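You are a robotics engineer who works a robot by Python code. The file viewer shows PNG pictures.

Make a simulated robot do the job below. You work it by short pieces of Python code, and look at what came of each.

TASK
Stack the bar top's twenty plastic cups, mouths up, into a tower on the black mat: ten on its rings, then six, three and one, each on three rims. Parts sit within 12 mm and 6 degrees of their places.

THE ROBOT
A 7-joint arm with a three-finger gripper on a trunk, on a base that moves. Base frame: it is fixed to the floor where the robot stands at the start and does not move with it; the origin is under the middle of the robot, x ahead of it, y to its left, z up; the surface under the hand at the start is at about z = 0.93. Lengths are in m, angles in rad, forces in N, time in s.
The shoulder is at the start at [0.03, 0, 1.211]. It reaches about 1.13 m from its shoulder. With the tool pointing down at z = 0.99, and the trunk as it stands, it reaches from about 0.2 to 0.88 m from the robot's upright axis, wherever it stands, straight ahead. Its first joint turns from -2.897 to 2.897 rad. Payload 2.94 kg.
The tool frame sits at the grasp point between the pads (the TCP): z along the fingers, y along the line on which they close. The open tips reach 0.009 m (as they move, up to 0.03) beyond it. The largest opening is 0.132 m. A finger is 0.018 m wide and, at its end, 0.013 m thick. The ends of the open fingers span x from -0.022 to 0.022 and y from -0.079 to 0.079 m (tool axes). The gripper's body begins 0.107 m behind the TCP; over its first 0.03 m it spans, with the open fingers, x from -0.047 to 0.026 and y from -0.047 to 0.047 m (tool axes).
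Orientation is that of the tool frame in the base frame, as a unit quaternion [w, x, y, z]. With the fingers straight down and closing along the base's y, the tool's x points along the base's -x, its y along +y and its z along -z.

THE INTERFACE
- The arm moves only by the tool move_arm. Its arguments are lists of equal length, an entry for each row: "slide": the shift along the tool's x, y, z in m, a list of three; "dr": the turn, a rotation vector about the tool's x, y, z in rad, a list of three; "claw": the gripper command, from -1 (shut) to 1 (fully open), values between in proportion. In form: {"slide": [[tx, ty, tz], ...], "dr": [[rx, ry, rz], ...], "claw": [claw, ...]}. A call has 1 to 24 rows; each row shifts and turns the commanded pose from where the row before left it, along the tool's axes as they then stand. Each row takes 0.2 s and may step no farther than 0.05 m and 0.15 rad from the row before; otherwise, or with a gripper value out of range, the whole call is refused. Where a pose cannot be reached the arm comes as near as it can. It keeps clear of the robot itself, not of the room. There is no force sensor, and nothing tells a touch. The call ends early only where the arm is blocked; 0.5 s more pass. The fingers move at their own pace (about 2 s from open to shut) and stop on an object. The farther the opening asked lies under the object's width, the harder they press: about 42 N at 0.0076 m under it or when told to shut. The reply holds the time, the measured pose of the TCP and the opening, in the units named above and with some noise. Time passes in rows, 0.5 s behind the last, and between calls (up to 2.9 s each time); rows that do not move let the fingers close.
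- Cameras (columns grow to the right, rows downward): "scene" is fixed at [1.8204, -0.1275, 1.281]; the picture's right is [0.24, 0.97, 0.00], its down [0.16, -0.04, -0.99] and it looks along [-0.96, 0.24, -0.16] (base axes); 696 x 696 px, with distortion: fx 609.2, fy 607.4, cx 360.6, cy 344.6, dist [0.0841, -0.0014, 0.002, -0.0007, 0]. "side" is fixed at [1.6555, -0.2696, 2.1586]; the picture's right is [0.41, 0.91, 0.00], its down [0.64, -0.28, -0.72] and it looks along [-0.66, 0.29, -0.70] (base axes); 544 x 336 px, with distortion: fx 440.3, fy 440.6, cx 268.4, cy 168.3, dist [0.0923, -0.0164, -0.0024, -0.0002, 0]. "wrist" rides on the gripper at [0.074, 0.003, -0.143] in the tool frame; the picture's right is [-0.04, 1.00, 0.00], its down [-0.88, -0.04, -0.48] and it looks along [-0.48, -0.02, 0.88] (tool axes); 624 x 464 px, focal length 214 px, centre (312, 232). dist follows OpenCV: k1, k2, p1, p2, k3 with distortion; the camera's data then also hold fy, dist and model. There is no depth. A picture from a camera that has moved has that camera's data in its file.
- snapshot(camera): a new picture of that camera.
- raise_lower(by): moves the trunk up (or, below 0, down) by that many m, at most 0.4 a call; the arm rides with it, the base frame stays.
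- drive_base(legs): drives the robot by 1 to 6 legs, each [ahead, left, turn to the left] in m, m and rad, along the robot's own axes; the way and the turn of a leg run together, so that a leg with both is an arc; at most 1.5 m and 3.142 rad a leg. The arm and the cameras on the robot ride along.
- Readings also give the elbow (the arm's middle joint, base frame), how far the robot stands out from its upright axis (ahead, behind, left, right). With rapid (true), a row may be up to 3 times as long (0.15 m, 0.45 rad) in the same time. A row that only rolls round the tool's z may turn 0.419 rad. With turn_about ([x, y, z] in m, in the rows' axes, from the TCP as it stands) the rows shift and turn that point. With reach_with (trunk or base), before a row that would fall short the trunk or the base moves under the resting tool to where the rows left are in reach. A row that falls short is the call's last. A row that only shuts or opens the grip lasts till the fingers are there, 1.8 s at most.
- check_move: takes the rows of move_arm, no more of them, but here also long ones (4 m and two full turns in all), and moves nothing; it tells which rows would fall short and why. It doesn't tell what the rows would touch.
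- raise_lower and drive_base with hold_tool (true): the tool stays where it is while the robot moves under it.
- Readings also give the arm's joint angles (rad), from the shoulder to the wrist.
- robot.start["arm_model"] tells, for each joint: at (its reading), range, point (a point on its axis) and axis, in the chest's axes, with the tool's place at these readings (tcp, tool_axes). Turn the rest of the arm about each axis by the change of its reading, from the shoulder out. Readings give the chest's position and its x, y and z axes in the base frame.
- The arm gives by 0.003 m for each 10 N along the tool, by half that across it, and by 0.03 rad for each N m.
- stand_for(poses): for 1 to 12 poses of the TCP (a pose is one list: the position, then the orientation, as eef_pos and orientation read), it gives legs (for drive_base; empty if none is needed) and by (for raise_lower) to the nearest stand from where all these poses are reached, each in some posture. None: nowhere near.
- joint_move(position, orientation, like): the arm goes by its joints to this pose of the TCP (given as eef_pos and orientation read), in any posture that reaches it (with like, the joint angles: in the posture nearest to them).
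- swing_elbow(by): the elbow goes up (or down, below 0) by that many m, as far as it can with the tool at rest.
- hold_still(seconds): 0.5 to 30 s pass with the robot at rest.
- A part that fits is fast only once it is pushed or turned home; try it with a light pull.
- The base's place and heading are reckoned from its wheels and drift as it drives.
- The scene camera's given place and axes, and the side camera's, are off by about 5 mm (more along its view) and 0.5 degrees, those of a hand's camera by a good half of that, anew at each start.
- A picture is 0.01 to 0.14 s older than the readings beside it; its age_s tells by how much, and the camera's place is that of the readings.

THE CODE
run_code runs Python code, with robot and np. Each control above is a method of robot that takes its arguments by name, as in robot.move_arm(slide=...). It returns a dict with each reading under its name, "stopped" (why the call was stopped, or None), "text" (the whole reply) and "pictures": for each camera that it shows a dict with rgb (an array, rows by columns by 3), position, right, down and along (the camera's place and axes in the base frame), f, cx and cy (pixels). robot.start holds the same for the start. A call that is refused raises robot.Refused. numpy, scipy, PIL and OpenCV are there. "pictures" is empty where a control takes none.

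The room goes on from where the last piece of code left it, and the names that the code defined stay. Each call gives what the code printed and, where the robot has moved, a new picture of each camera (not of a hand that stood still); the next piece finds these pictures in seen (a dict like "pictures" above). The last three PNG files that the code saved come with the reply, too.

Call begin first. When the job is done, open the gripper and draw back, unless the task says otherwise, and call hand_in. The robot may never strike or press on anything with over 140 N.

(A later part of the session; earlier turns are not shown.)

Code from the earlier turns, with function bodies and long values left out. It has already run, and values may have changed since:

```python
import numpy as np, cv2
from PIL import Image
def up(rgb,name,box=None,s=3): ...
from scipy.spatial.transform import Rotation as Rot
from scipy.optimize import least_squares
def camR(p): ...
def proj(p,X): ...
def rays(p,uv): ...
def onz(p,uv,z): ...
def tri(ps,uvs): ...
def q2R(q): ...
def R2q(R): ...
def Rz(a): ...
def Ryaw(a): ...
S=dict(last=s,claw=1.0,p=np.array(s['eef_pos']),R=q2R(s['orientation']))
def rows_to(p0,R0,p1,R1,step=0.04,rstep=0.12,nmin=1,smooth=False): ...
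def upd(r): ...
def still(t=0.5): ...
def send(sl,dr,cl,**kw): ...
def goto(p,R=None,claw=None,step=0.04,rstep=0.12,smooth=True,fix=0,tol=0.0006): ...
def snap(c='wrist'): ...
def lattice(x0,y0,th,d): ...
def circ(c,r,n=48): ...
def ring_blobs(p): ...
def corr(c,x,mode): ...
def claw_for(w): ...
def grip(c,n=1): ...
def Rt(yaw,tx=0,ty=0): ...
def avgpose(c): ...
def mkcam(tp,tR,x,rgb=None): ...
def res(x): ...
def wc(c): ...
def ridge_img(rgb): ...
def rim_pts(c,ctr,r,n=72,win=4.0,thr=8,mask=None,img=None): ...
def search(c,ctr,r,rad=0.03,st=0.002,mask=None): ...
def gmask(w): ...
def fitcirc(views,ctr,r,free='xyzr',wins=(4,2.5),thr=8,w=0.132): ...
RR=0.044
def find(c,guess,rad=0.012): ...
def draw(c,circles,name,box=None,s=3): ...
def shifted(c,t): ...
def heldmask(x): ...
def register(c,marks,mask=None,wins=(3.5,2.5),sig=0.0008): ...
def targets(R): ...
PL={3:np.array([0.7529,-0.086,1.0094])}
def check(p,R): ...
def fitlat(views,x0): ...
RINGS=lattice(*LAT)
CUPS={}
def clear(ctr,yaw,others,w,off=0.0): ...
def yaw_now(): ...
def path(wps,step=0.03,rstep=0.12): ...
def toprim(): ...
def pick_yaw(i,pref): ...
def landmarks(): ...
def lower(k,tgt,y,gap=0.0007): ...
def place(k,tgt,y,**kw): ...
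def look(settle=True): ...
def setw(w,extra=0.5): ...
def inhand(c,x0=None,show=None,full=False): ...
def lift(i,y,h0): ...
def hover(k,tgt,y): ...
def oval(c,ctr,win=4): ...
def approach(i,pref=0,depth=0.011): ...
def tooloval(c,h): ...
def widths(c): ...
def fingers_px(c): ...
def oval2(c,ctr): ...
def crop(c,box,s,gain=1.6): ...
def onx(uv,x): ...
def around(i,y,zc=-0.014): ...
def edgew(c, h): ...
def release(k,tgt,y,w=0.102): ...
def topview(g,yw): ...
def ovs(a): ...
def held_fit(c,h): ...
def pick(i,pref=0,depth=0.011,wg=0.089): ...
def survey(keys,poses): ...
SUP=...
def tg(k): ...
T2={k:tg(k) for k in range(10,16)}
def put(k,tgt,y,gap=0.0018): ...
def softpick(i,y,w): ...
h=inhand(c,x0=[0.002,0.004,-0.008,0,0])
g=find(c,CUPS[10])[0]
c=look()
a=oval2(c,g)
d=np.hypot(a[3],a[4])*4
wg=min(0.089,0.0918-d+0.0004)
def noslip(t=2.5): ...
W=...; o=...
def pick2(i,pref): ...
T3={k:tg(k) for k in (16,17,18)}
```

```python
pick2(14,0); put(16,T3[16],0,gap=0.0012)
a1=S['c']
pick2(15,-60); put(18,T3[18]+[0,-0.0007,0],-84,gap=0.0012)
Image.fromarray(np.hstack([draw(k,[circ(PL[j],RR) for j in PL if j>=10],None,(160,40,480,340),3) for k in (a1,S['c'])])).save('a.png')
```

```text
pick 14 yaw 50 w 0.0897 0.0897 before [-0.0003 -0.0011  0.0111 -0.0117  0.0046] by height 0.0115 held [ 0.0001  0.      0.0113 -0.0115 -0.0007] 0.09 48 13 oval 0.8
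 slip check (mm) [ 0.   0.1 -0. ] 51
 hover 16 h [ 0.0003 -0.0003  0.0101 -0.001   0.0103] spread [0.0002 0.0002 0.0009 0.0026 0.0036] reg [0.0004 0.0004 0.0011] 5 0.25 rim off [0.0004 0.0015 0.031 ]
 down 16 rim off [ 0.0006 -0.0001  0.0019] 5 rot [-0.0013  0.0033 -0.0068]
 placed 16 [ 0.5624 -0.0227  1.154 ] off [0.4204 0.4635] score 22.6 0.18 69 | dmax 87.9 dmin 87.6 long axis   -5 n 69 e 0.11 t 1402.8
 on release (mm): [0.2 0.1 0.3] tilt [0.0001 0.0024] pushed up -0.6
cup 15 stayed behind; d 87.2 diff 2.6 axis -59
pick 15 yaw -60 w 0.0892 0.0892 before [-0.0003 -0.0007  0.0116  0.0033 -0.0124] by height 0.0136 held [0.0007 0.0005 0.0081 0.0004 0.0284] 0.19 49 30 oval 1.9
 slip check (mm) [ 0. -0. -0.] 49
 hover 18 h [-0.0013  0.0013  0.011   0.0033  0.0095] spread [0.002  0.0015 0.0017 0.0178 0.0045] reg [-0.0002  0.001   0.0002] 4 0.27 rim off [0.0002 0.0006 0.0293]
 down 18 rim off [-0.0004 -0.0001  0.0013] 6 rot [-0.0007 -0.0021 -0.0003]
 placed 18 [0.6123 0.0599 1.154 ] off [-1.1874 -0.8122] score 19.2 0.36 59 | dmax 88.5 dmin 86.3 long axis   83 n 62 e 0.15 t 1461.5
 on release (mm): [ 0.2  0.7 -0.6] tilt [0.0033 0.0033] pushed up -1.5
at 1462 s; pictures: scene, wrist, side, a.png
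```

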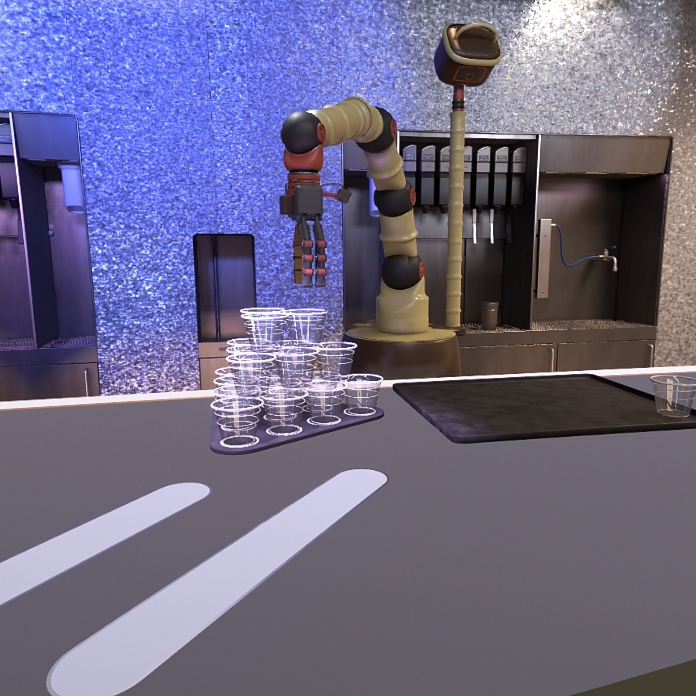

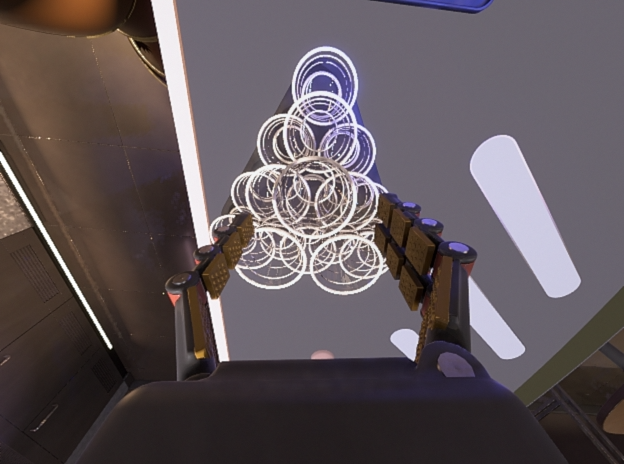

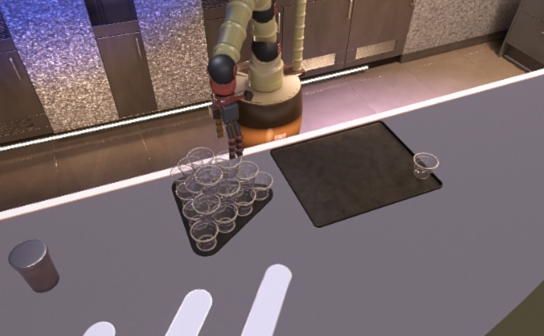

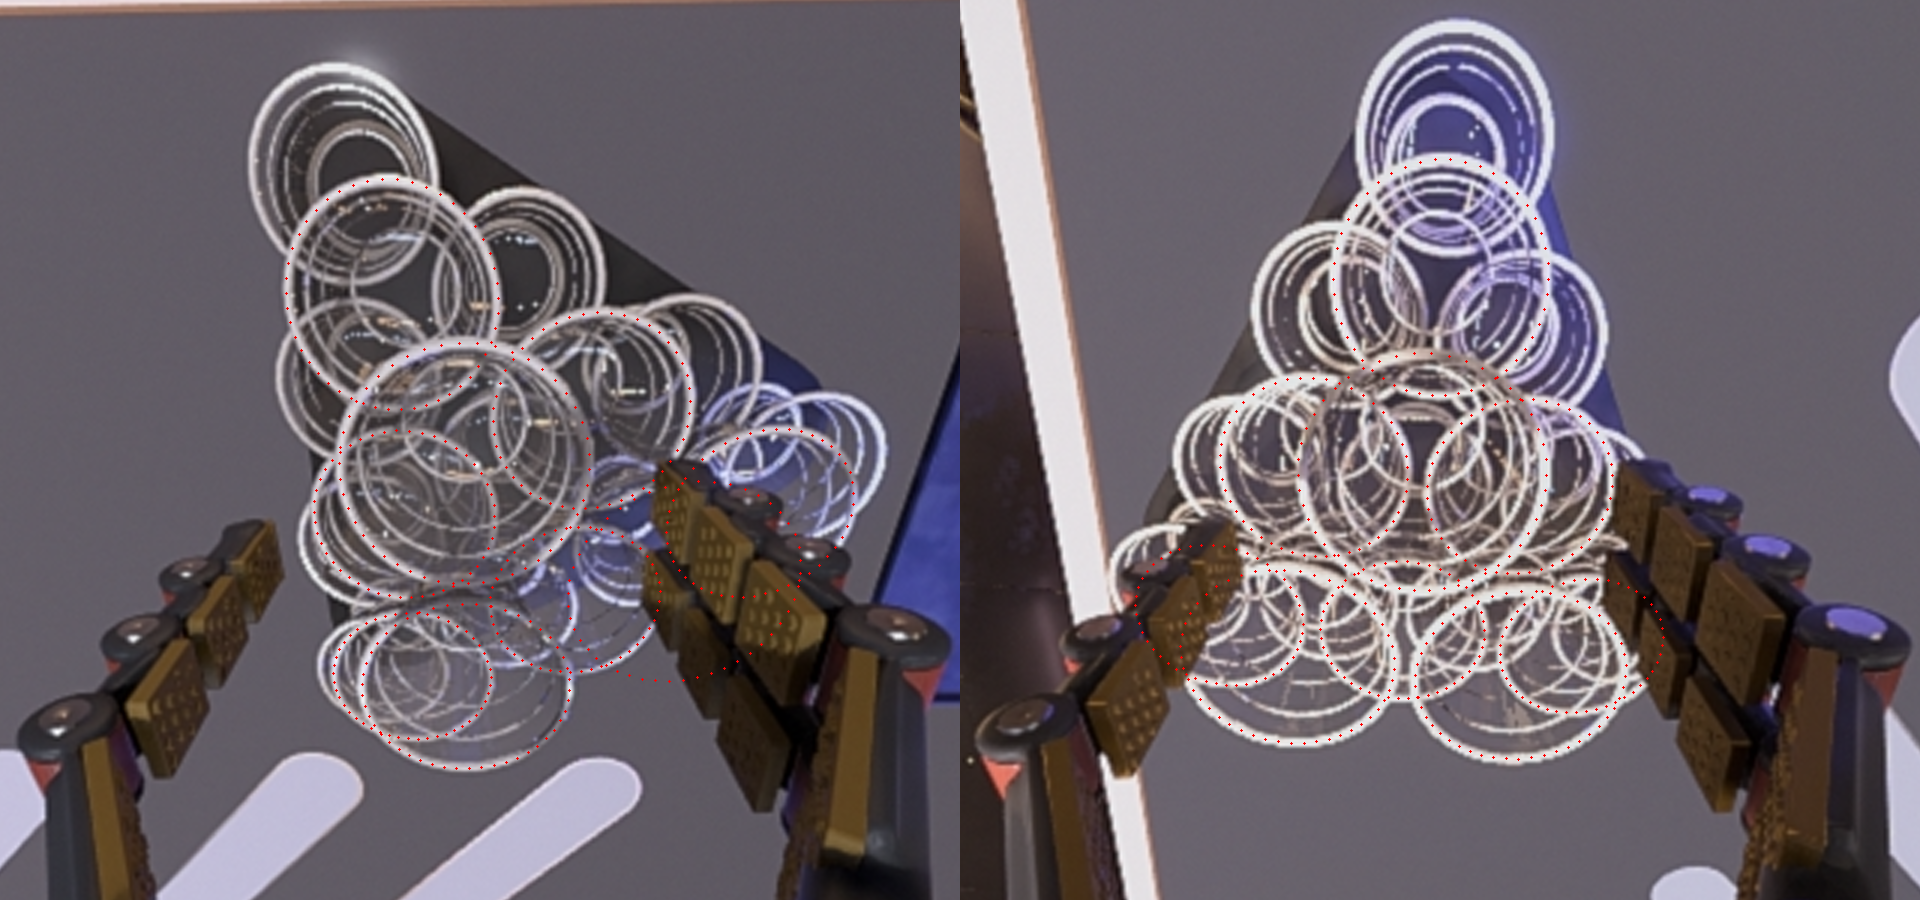

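```python
setw(0.132)
o,W=survey((16,17,18),[((0.62,0.05,1.26),-60),((0.60,-0.04,1.26),-90),((0.62,-0.02,1.26),0),((0.67,0.04,1.26),0),((0.61,0.04,1.26),70)])
for k in (16,17,18): PL[k]=np.r_[(PL[k][:2]+o[k][:2])/2,1.154]
T4=tg(19); print(T4,RINGS[5])
pick2(16,0)
path([(np.r_[S['p'][:2],1.275],yaw_now()),((0.80,0.25,1.275),0,0.03)])
hs=[inhand(look(),x0=S['h'])[0] for k in range(3)]; hp=np.median(hs,0); print('plain background',hp); S['h']=hp
hover(19,T4,0)
_=draw(S['c'],[circ(PL[j],RR) for j in (16,17,18)],'a.png',(200,60,440,320),4)
```

```text
16 [ 0.5624 -0.0225  1.1527] moved [ 0.   0.2 -1.3] 0.36 [59, 70, 71, 62, 70]
17 [ 0.6589 -0.0256  1.1524] moved [-0.6 -0.1 -1.6] 0.4 [72, 70, 71, 70, 71]
18 [0.6128 0.0596 1.1515] moved [ 0.5 -0.3 -2.5] 0.44 [71, 68, 65, 72, 67]
[0.6114 0.0039 1.226 ] [0.6126 0.003 ]
pick 16 yaw 0 w 0.0902 0.0902 before [-0.     -0.0007  0.0125  0.0173 -0.005 ] by height 0.0140 held [-0.0007  0.0006  0.0129  0.0076  0.0065] 0.15 53 30 oval 0.8
 slip check (mm) [ 0.1 -0.1 -0.3] 53
plain background [-0.0023 -0.0001  0.0149  0.0003  0.0133]
 hover 19 h [-0.0006  0.0001  0.0119  0.0047  0.0093] spread [0.0001 0.0002 0.0002 0.0028 0.0002] reg [-0.0004  0.      0.0013] 6 0.37 rim off [-0.0005  0.0003  0.0299]
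at 1515 s; pictures: scene, wrist, side, a.png
```

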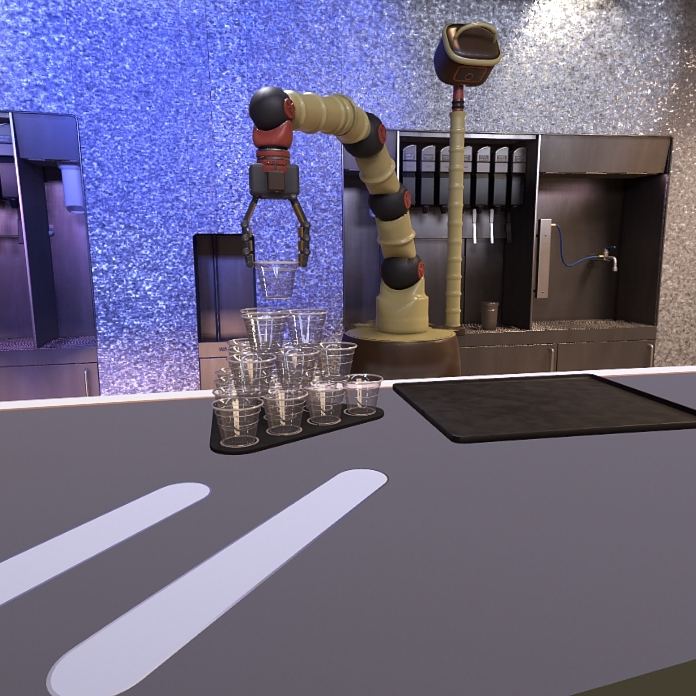

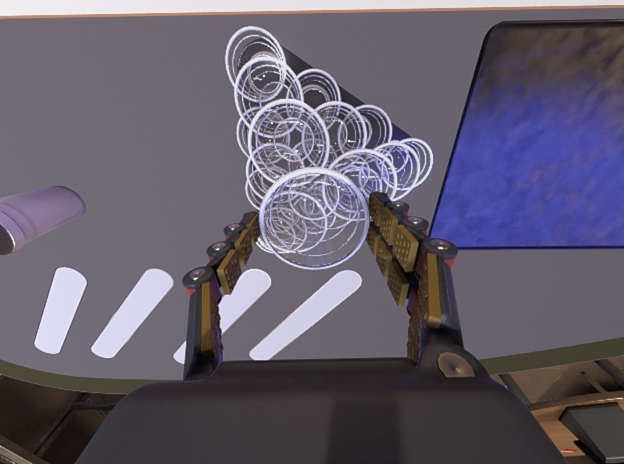

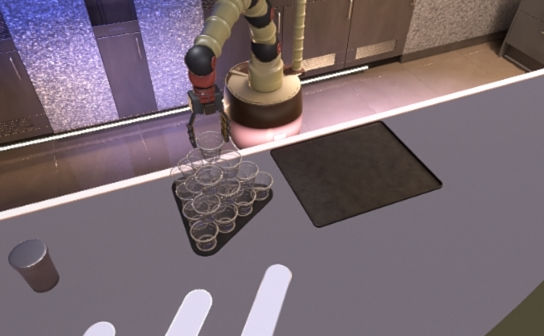

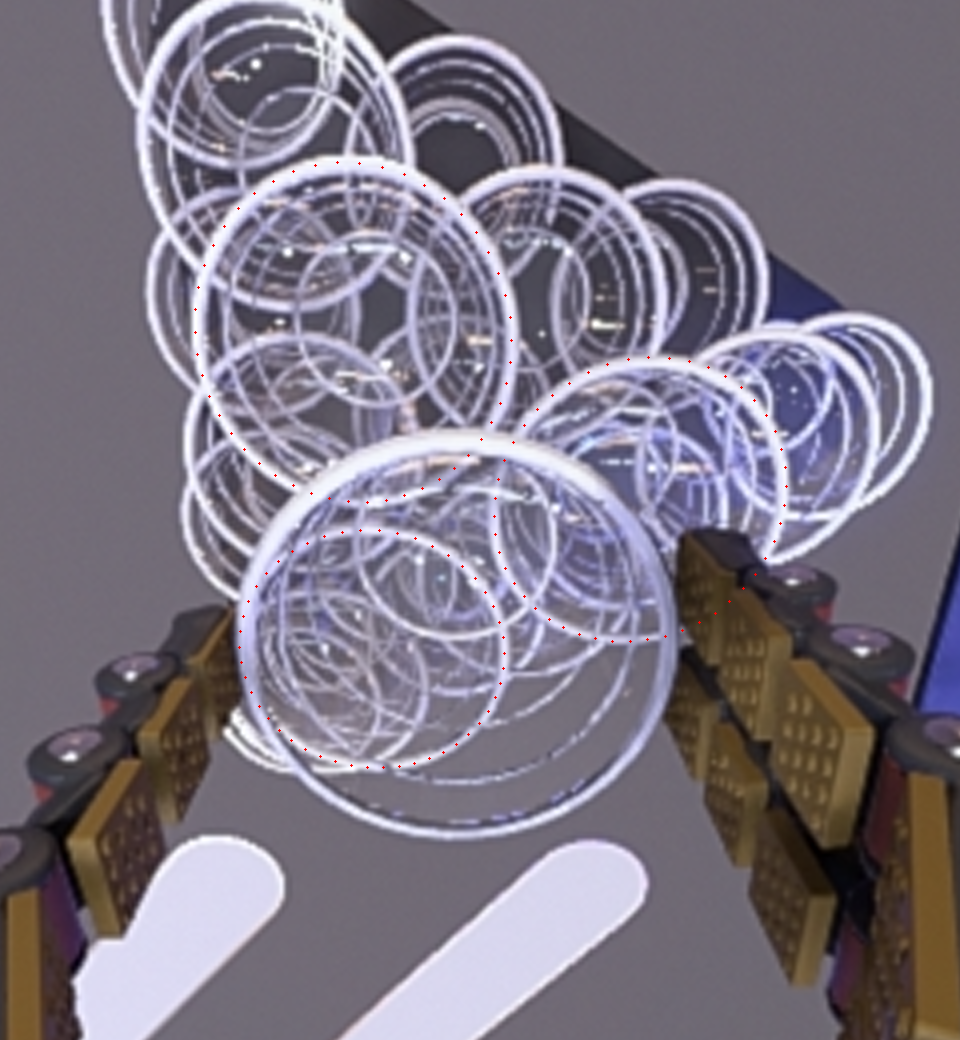

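```python
S['h']=np.array([-0.001,0,0.0128,0,0.008])
lower(19,T4,0,gap=0.001); fa=snap('scene'); release(19,T4,0)
print(inhand(S['ca'],x0=S['h']),inhand(S['cb'],x0=S['h']))
fb=snap('scene')
Image.fromarray(np.hstack([draw(k,[],None,(195,250,400,465),4.5) for k in (fa,fb)])).save('a.png')
```

```text
down 19 rim off [ 0.0003 -0.0007  0.001 ] 6 rot [0.0017 0.0011 0.0029]
 placed 19 [0.6112 0.003  1.226 ] off [-0.211 -0.897] score 24.2 0.15 71 | dmax 88.1 dmin 87.4 long axis    0 n 72 e 0.08 t 1524.7
(array([-0.0004,  0.0002,  0.0115,  0.0039,  0.0096]), np.float64(0.20451004493119046), 42, 31) (array([-0.0002,  0.0001,  0.0112,  0.0025,  0.0061]), np.float64(0.14658464329778131), 53, 32)
at 1525 s; pictures: scene, wrist, side, a.png
```

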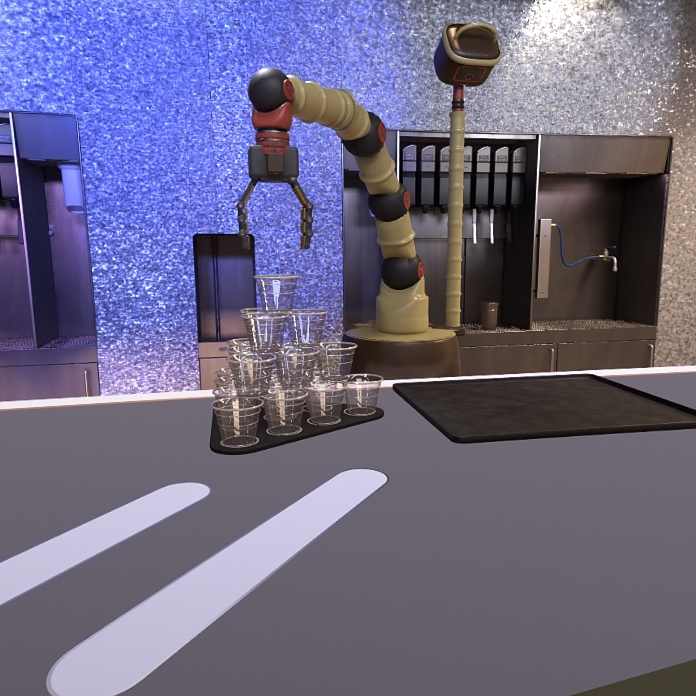

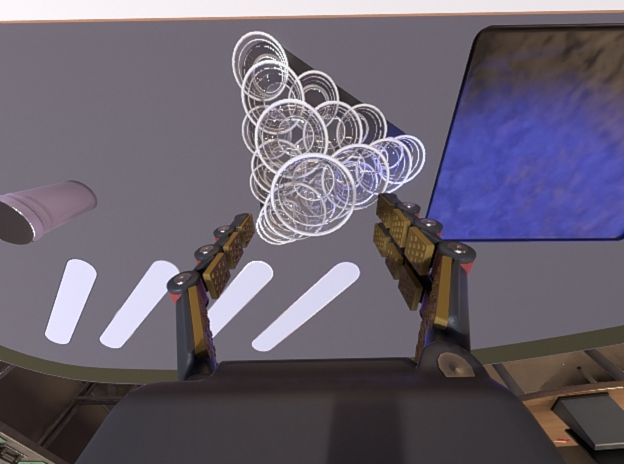

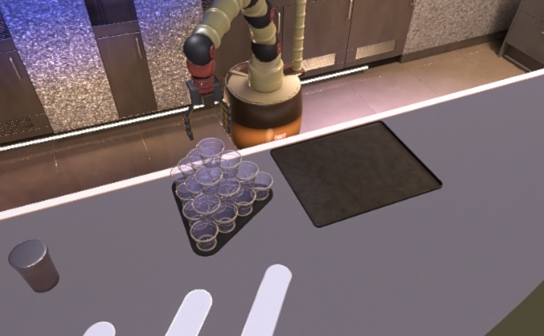

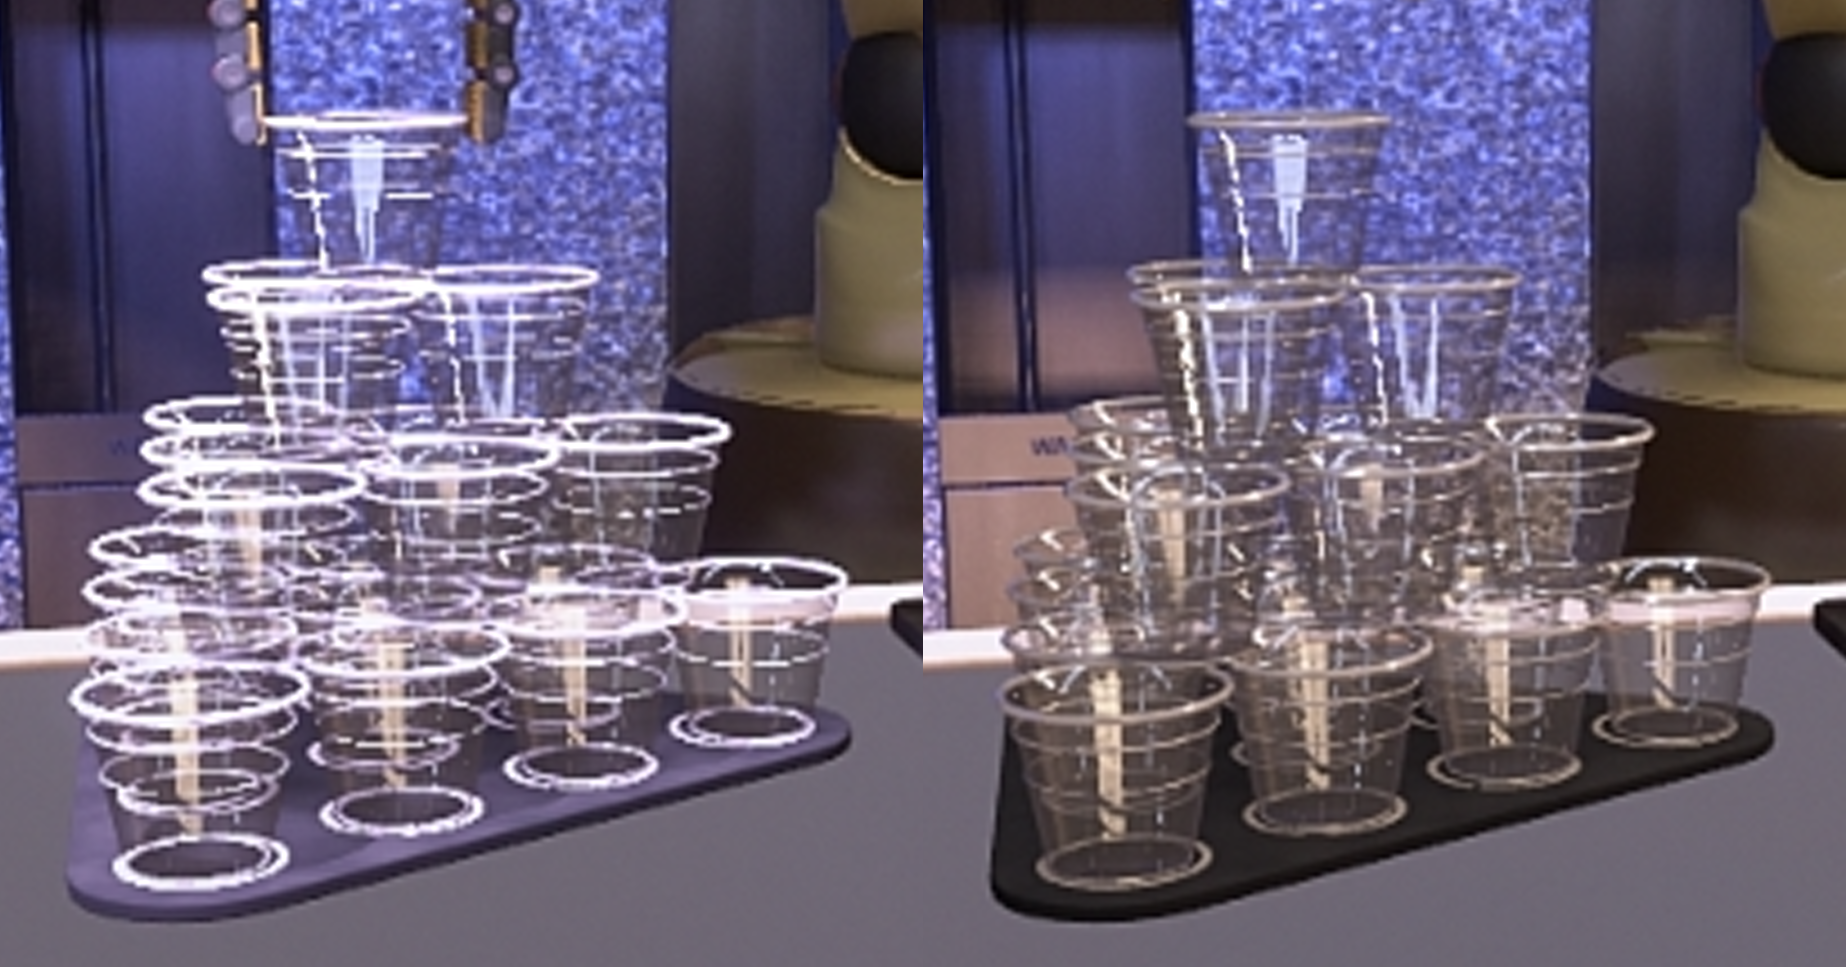

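```python
setw(0.132)
W=[]
for p,y in [((0.62,0.0,1.33),0),((0.56,-0.10,1.33),0),((0.70,-0.08,1.32),0),((0.70,0.10,1.33),0),((0.56,0.12,1.33),0),((0.62,0.14,1.33),-90),((0.62,-0.08,1.33),-90),((0.52,0.0,1.33),-45),((0.62,0.0,1.33),70)]:
    path([(p,y,0.03)]); c=look(); t=register(c,[(PL[k],RR) for k in PL])[0]; W.append(shifted(c,t))
def nominal(k): return RINGS[k] if k<10 else np.mean([nominal(j) for j in SUP[k]],0)
for k in range(20):
    x=np.r_[PL[k],0,0]
    def fr(c,x):
        R=Rot.from_rotvec([x[3],x[4],0]).as_matrix(); q=dict(c); q['position']=R.T@(c['position']-x[:3]); q['right'],q['down'],q['along']=camR(c)@R; return q
    for win in (2.5,2):
        P=[rim_pts(fr(c,x),(0,0,0),RR,win=win,mask=gmask(0.132)) for c in W]
        f=least_squares(lambda x:np.concatenate([(np.linalg.norm(onz(fr(c,x),p,0)[:,:2],axis=1)-RR)*1000 for c,p in zip(W,P) if len(p)>10]),x,x_scale=[.001,.001,.001,.01,.01],loss='cauchy',f_scale=0.5); x=f.x
    print(k,x[:3],'off place %.1f mm  tilt %.1f deg  resid %.2f  pts %d'%(np.linalg.norm(x[:2]-nominal(k))*1000,np.degrees(np.hypot(*x[3:])),np.median(np.abs(f.fun)),sum(map(len,P))))
path([((0.60,0.42,1.33),0,0.03),((0.48,0.45,1.28),0,0.03)])
f1=snap('scene'); still(20); f2=snap('scene'); s2=snap('side'); print(S['last']['text'])
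Image.fromarray(np.hstack([draw(k,[],None,(195,250,400,465),4.5) for k in (f1,f2)])).save('a.png')
Image.fromarray(np.hstack([draw(k,[circ(PL[j],RR) for j in PL],None,(190,20,450,300),3.5) for k in (W[0],W[5])])).save('b.png')
up(s2['rgb'],'c.png',s=3)
```

```text
0 [ 0.4645 -0.0771  1.0087] off place 2.7 mm  tilt 1.2 deg  resid 0.33  pts 551
1 [ 0.5614 -0.0805  1.0096] off place 2.3 mm  tilt 0.4 deg  resid 0.30  pts 488
2 [ 0.6573 -0.0835  1.0102] off place 2.3 mm  tilt 0.6 deg  resid 0.41  pts 450
3 [ 0.7563 -0.0861  1.0098] off place 3.4 mm  tilt 0.7 deg  resid 0.40  pts 509
4 [0.5157 0.0056 1.0082] off place 1.3 mm  tilt 6.0 deg  resid 0.57  pts 480
5 [0.6122 0.0031 1.0094] off place 0.4 mm  tilt 2.7 deg  resid 0.89  pts 354
6 [0.7088 0.0007 1.011 ] off place 0.8 mm  tilt 1.9 deg  resid 0.65  pts 400
7 [0.5666 0.0928 1.0097] off place 5.5 mm  tilt 0.2 deg  resid 0.24  pts 509
8 [0.6629 0.0871 1.0102] off place 2.6 mm  tilt 1.3 deg  resid 0.46  pts 422
9 [0.6195 0.1731 1.0101] off place 4.7 mm  tilt 0.5 deg  resid 0.25  pts 505
10 [ 0.5131 -0.0514  1.0806] off place 3.0 mm  tilt 3.6 deg  resid 0.45  pts 551
11 [ 0.61   -0.0535  1.082 ] off place 1.6 mm  tilt 0.7 deg  resid 0.29  pts 503
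12 [ 0.7076 -0.0568  1.0821] off place 2.0 mm  tilt 0.7 deg  resid 0.35  pts 508
13 [0.5632 0.0344 1.0817] off place 3.2 mm  tilt 0.5 deg  resid 0.26  pts 538
14 [0.6611 0.0313 1.0823] off place 2.2 mm  tilt 0.8 deg  resid 0.43  pts 403
15 [0.6159 0.1182 1.0815] off place 4.7 mm  tilt 1.0 deg  resid 0.33  pts 526
16 [ 0.5624 -0.0223  1.1538] off place 1.7 mm  tilt 0.4 deg  resid 0.18  pts 562
17 [ 0.6586 -0.0254  1.1541] off place 1.1 mm  tilt 0.3 deg  resid 0.25  pts 551
18 [0.613  0.0595 1.1531] off place 1.8 mm  tilt 2.2 deg  resid 0.37  pts 551
19 [0.6111 0.0031 1.226 ] off place 1.5 mm  tilt 0.4 deg  resid 0.26  pts 541
t: 1581.4
eef_pos: [0.4803, 0.4481, 1.2809]
orientation: [0.0, 0.001, 1.0, -0.002]
grip_width: 0.1317
joint angles: [-0.026, -0.288, 0.428, 1.761, -0.002, 1.237, 0.024]
elbow: [0.0734, 0.4398, 1.6437]
trunk travel left (down, up): [-0.279, 0.261]
robot x, y, heading: [0.0326, 0.4415, -0.003]
stands out: [0.494, 0.273, 0.277, 0.27]
chest position: [0.0363, 0.4418, 1.2146]
chest axes: [[1.0, -0.0021, -0.0026], [0.0021, 1.0, -0.001], [0.0026, 0.001, 1.0]]
at 1581 s; pictures: scene, wrist, side, a.png, b.png, c.png
```

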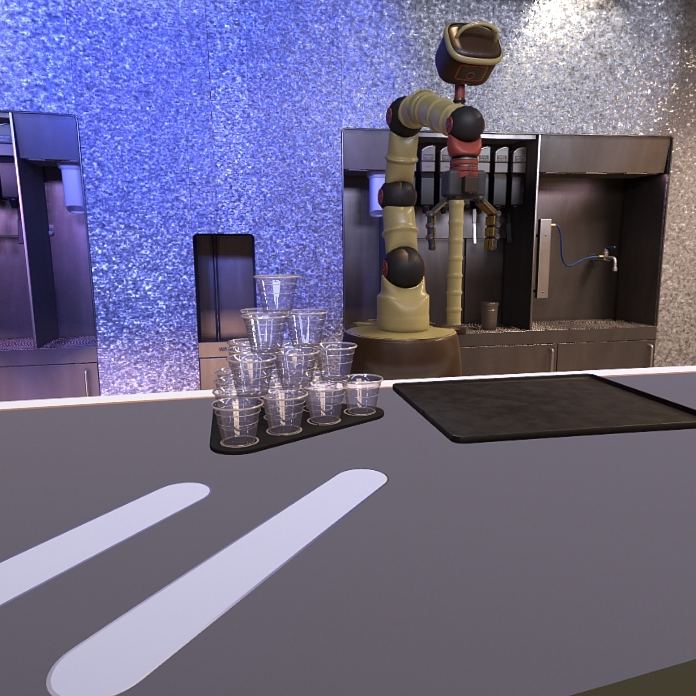

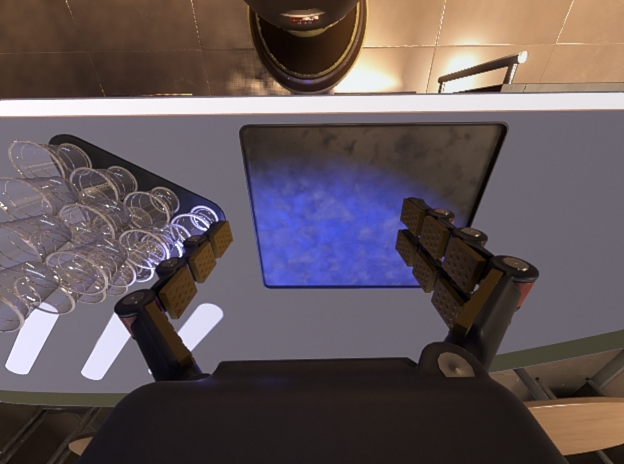

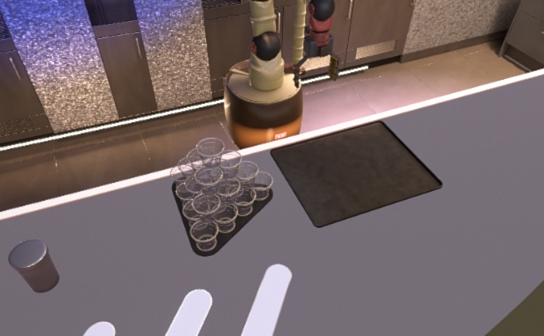

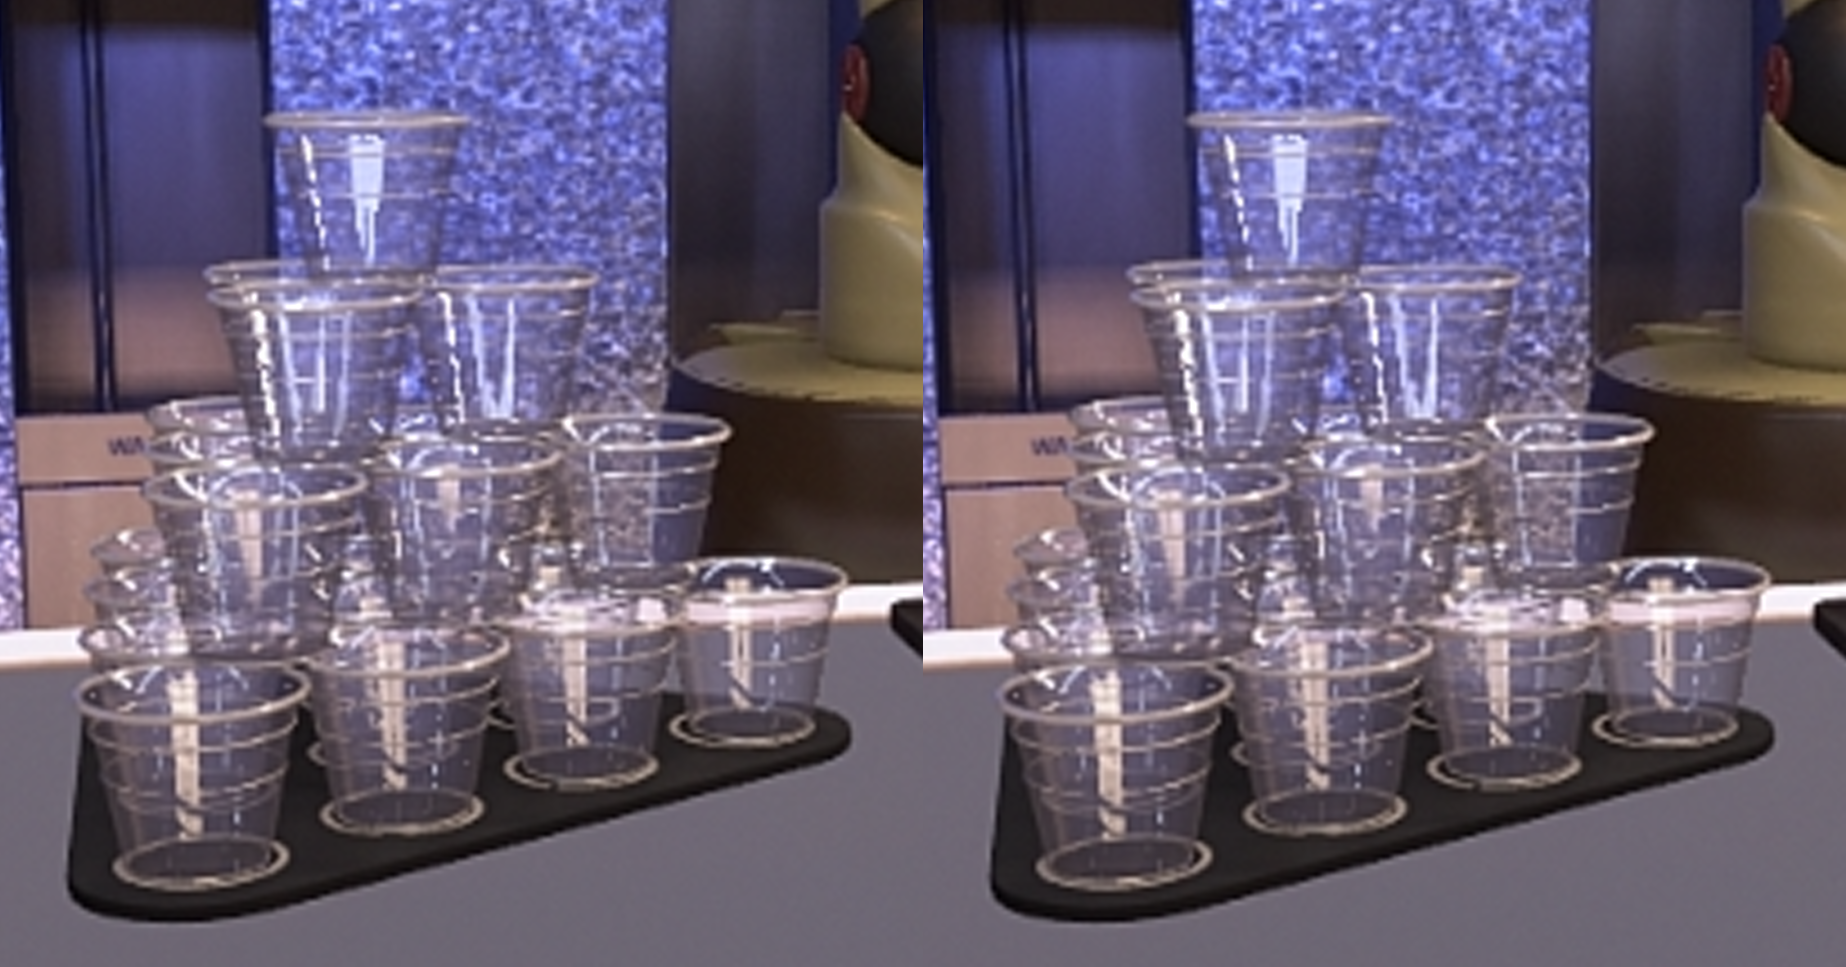

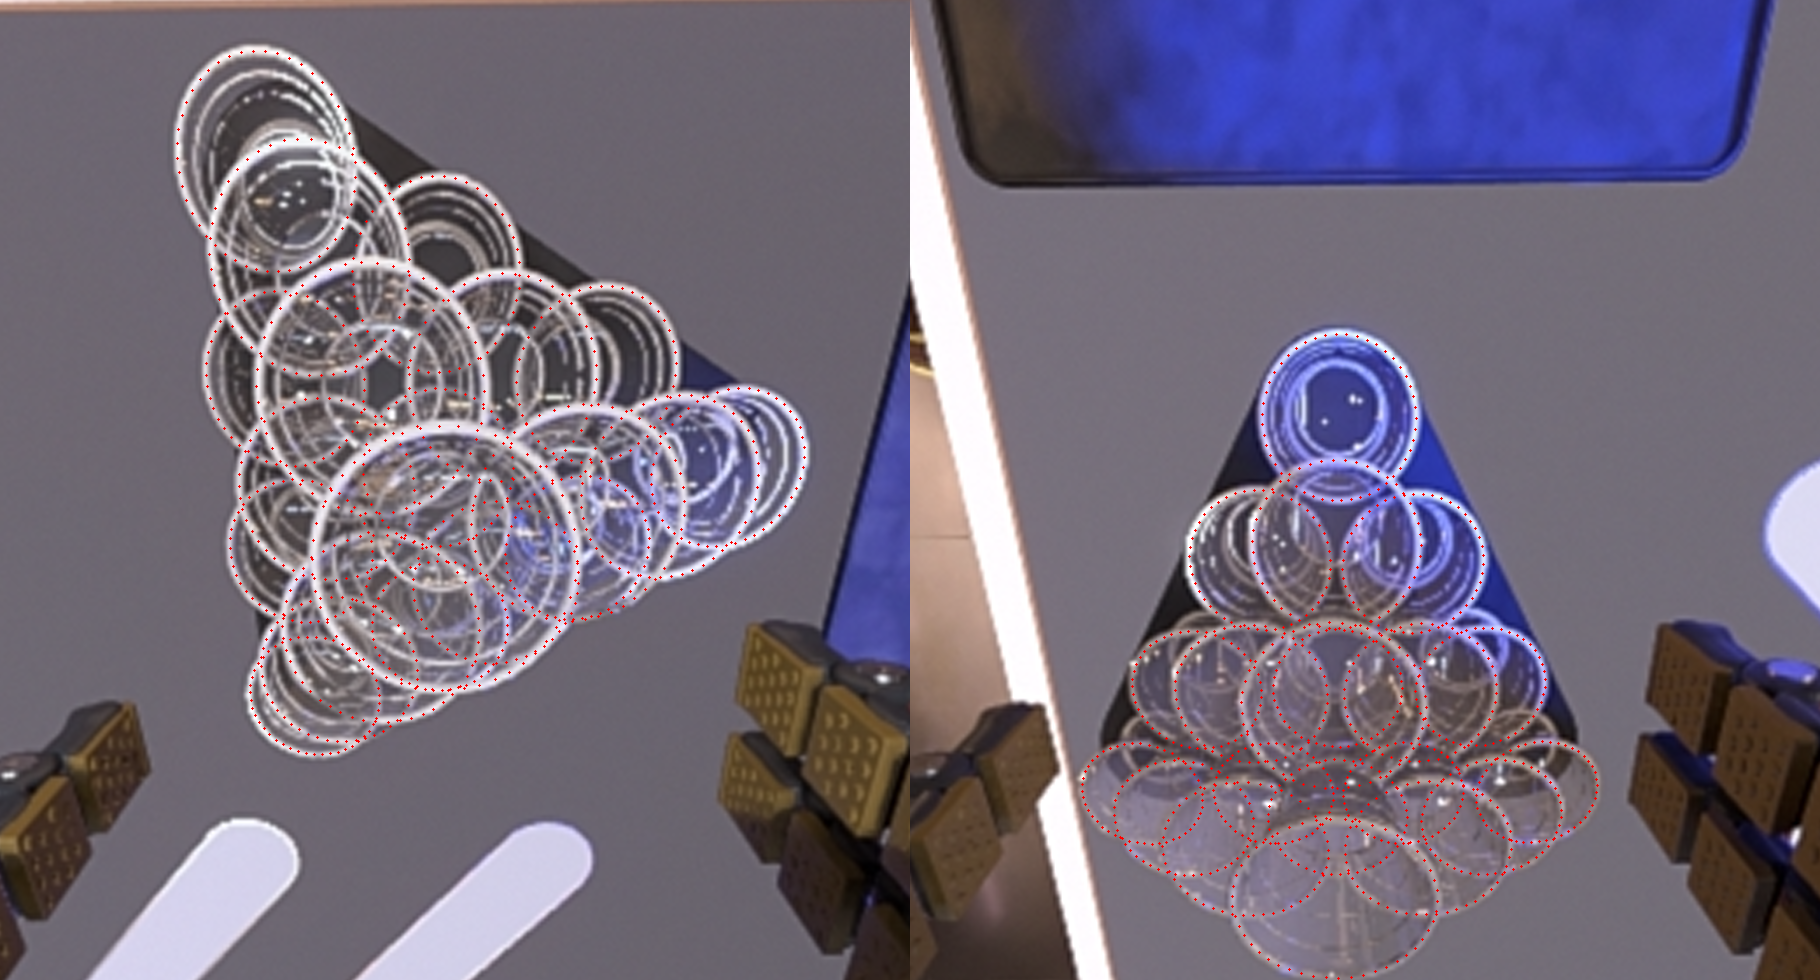

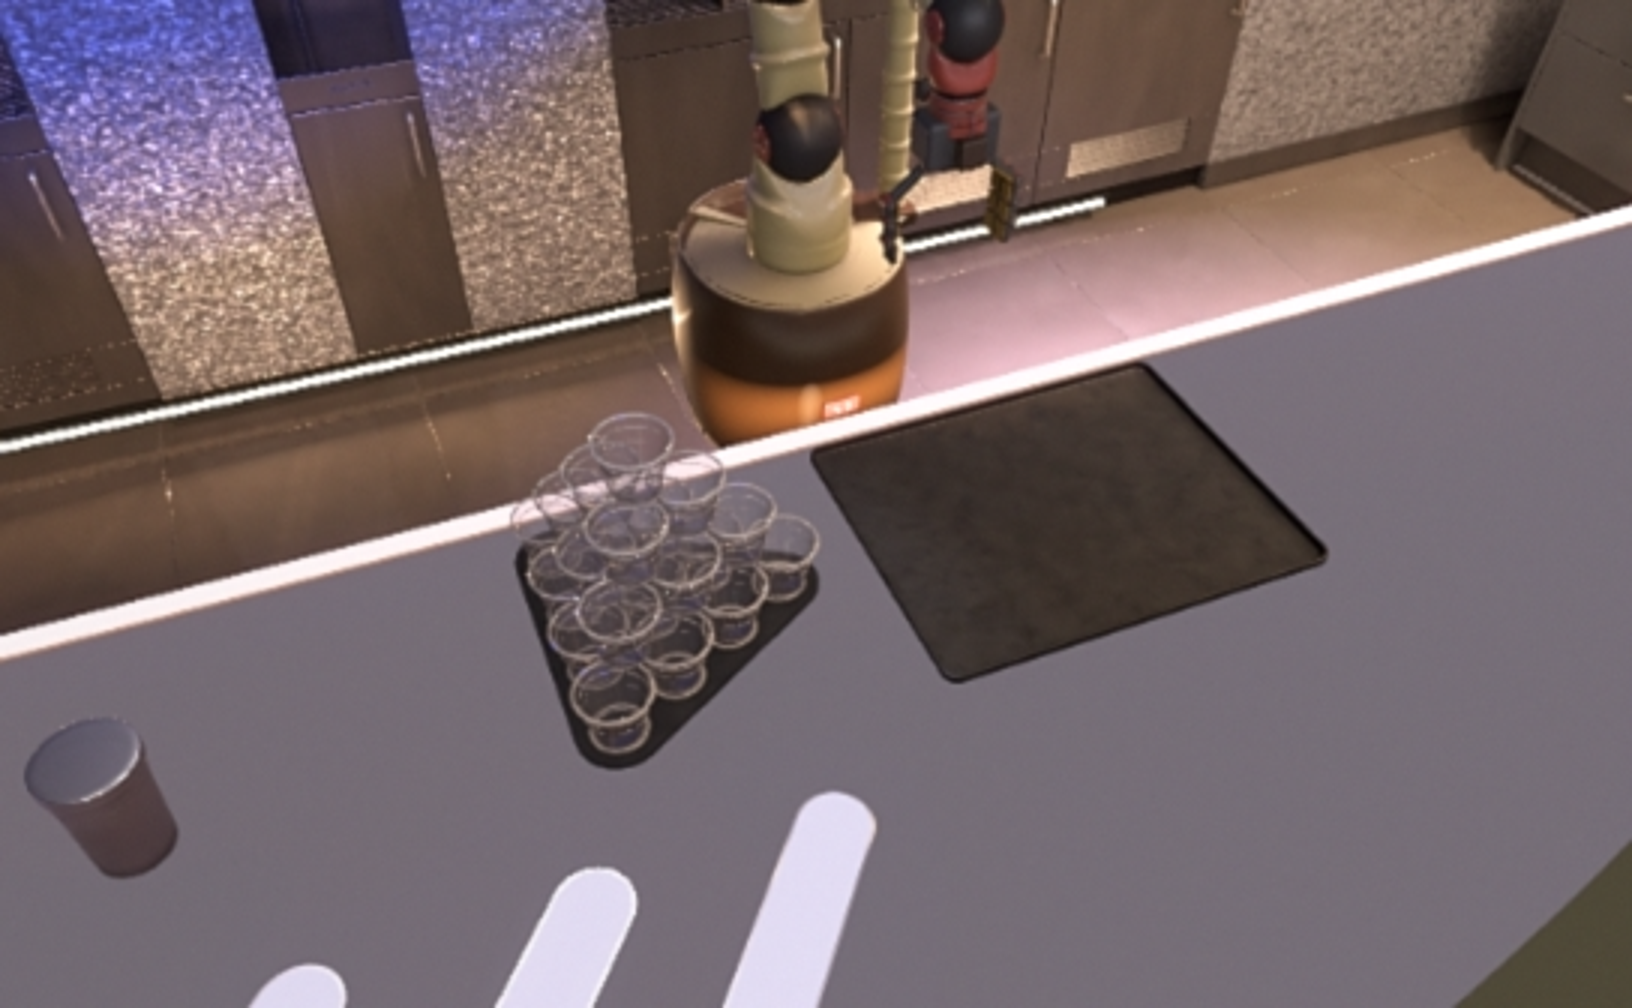

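```python
for k in (0,4,5,6,10,18):
    x=np.r_[PL[k],0,0,0,0]
    for win in (3,2.5):
        P=[rim_pts(fr(c,x),(0,0,0),RR-np.hypot(x[5],x[6]),win=win,mask=gmask(0.132)) for c in W]
        def res(x):
            o=[]
            for c,p in zip(W,P):
                if len(p)>10:
                    d=onz(fr(c,x),p,0)[:,:2]; a=np.arctan2(d[:,1],d[:,0])
                    o.append((np.linalg.norm(d,axis=1)-(RR-np.hypot(x[5],x[6])+x[5]*np.cos(2*a)+x[6]*np.sin(2*a)))*1000)
            return np.concatenate(o)
        x0=x.copy(); x0[5:]+=1e-5
        f=least_squares(res,x0,x_scale=[.001,.001,.001,.01,.01,.001,.001],loss='cauchy',f_scale=0.5); x=f.x
    print(k,x[:3],'tilt %.1f deg  oval %.1f mm  resid %.2f  rim shift since placed %.1f mm'%(np.degrees(np.hypot(x[3],x[4])),np.hypot(x[5],x[6])*4000,np.median(np.abs(f.fun)),np.linalg.norm(x[:2]-PL[k][:2])*1000))
```

```text
0 [ 0.4647 -0.077   1.0098] tilt 0.9 deg  oval 1.4 mm  resid 0.18  rim shift since placed 0.5 mm
4 [0.5161 0.0066 1.0101] tilt 0.6 deg  oval 4.0 mm  resid 0.26  rim shift since placed 1.0 mm
5 [0.6121 0.003  1.0101] tilt 2.4 deg  oval 0.8 mm  resid 1.11  rim shift since placed 0.1 mm
6 [0.7093 0.0007 1.0099] tilt 1.2 deg  oval 1.3 mm  resid 0.77  rim shift since placed 0.2 mm
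10 [ 0.5127 -0.0508  1.0818] tilt 0.9 deg  oval 2.5 mm  resid 0.20  rim shift since placed 0.4 mm
18 [0.6125 0.0594 1.154 ] tilt 0.3 deg  oval 1.8 mm  resid 0.23  rim shift since placed 0.3 mm
at 1581 s; pictures: none, as the robot has not moved
```

Request:
hand_in()

```text
Handed in.
```

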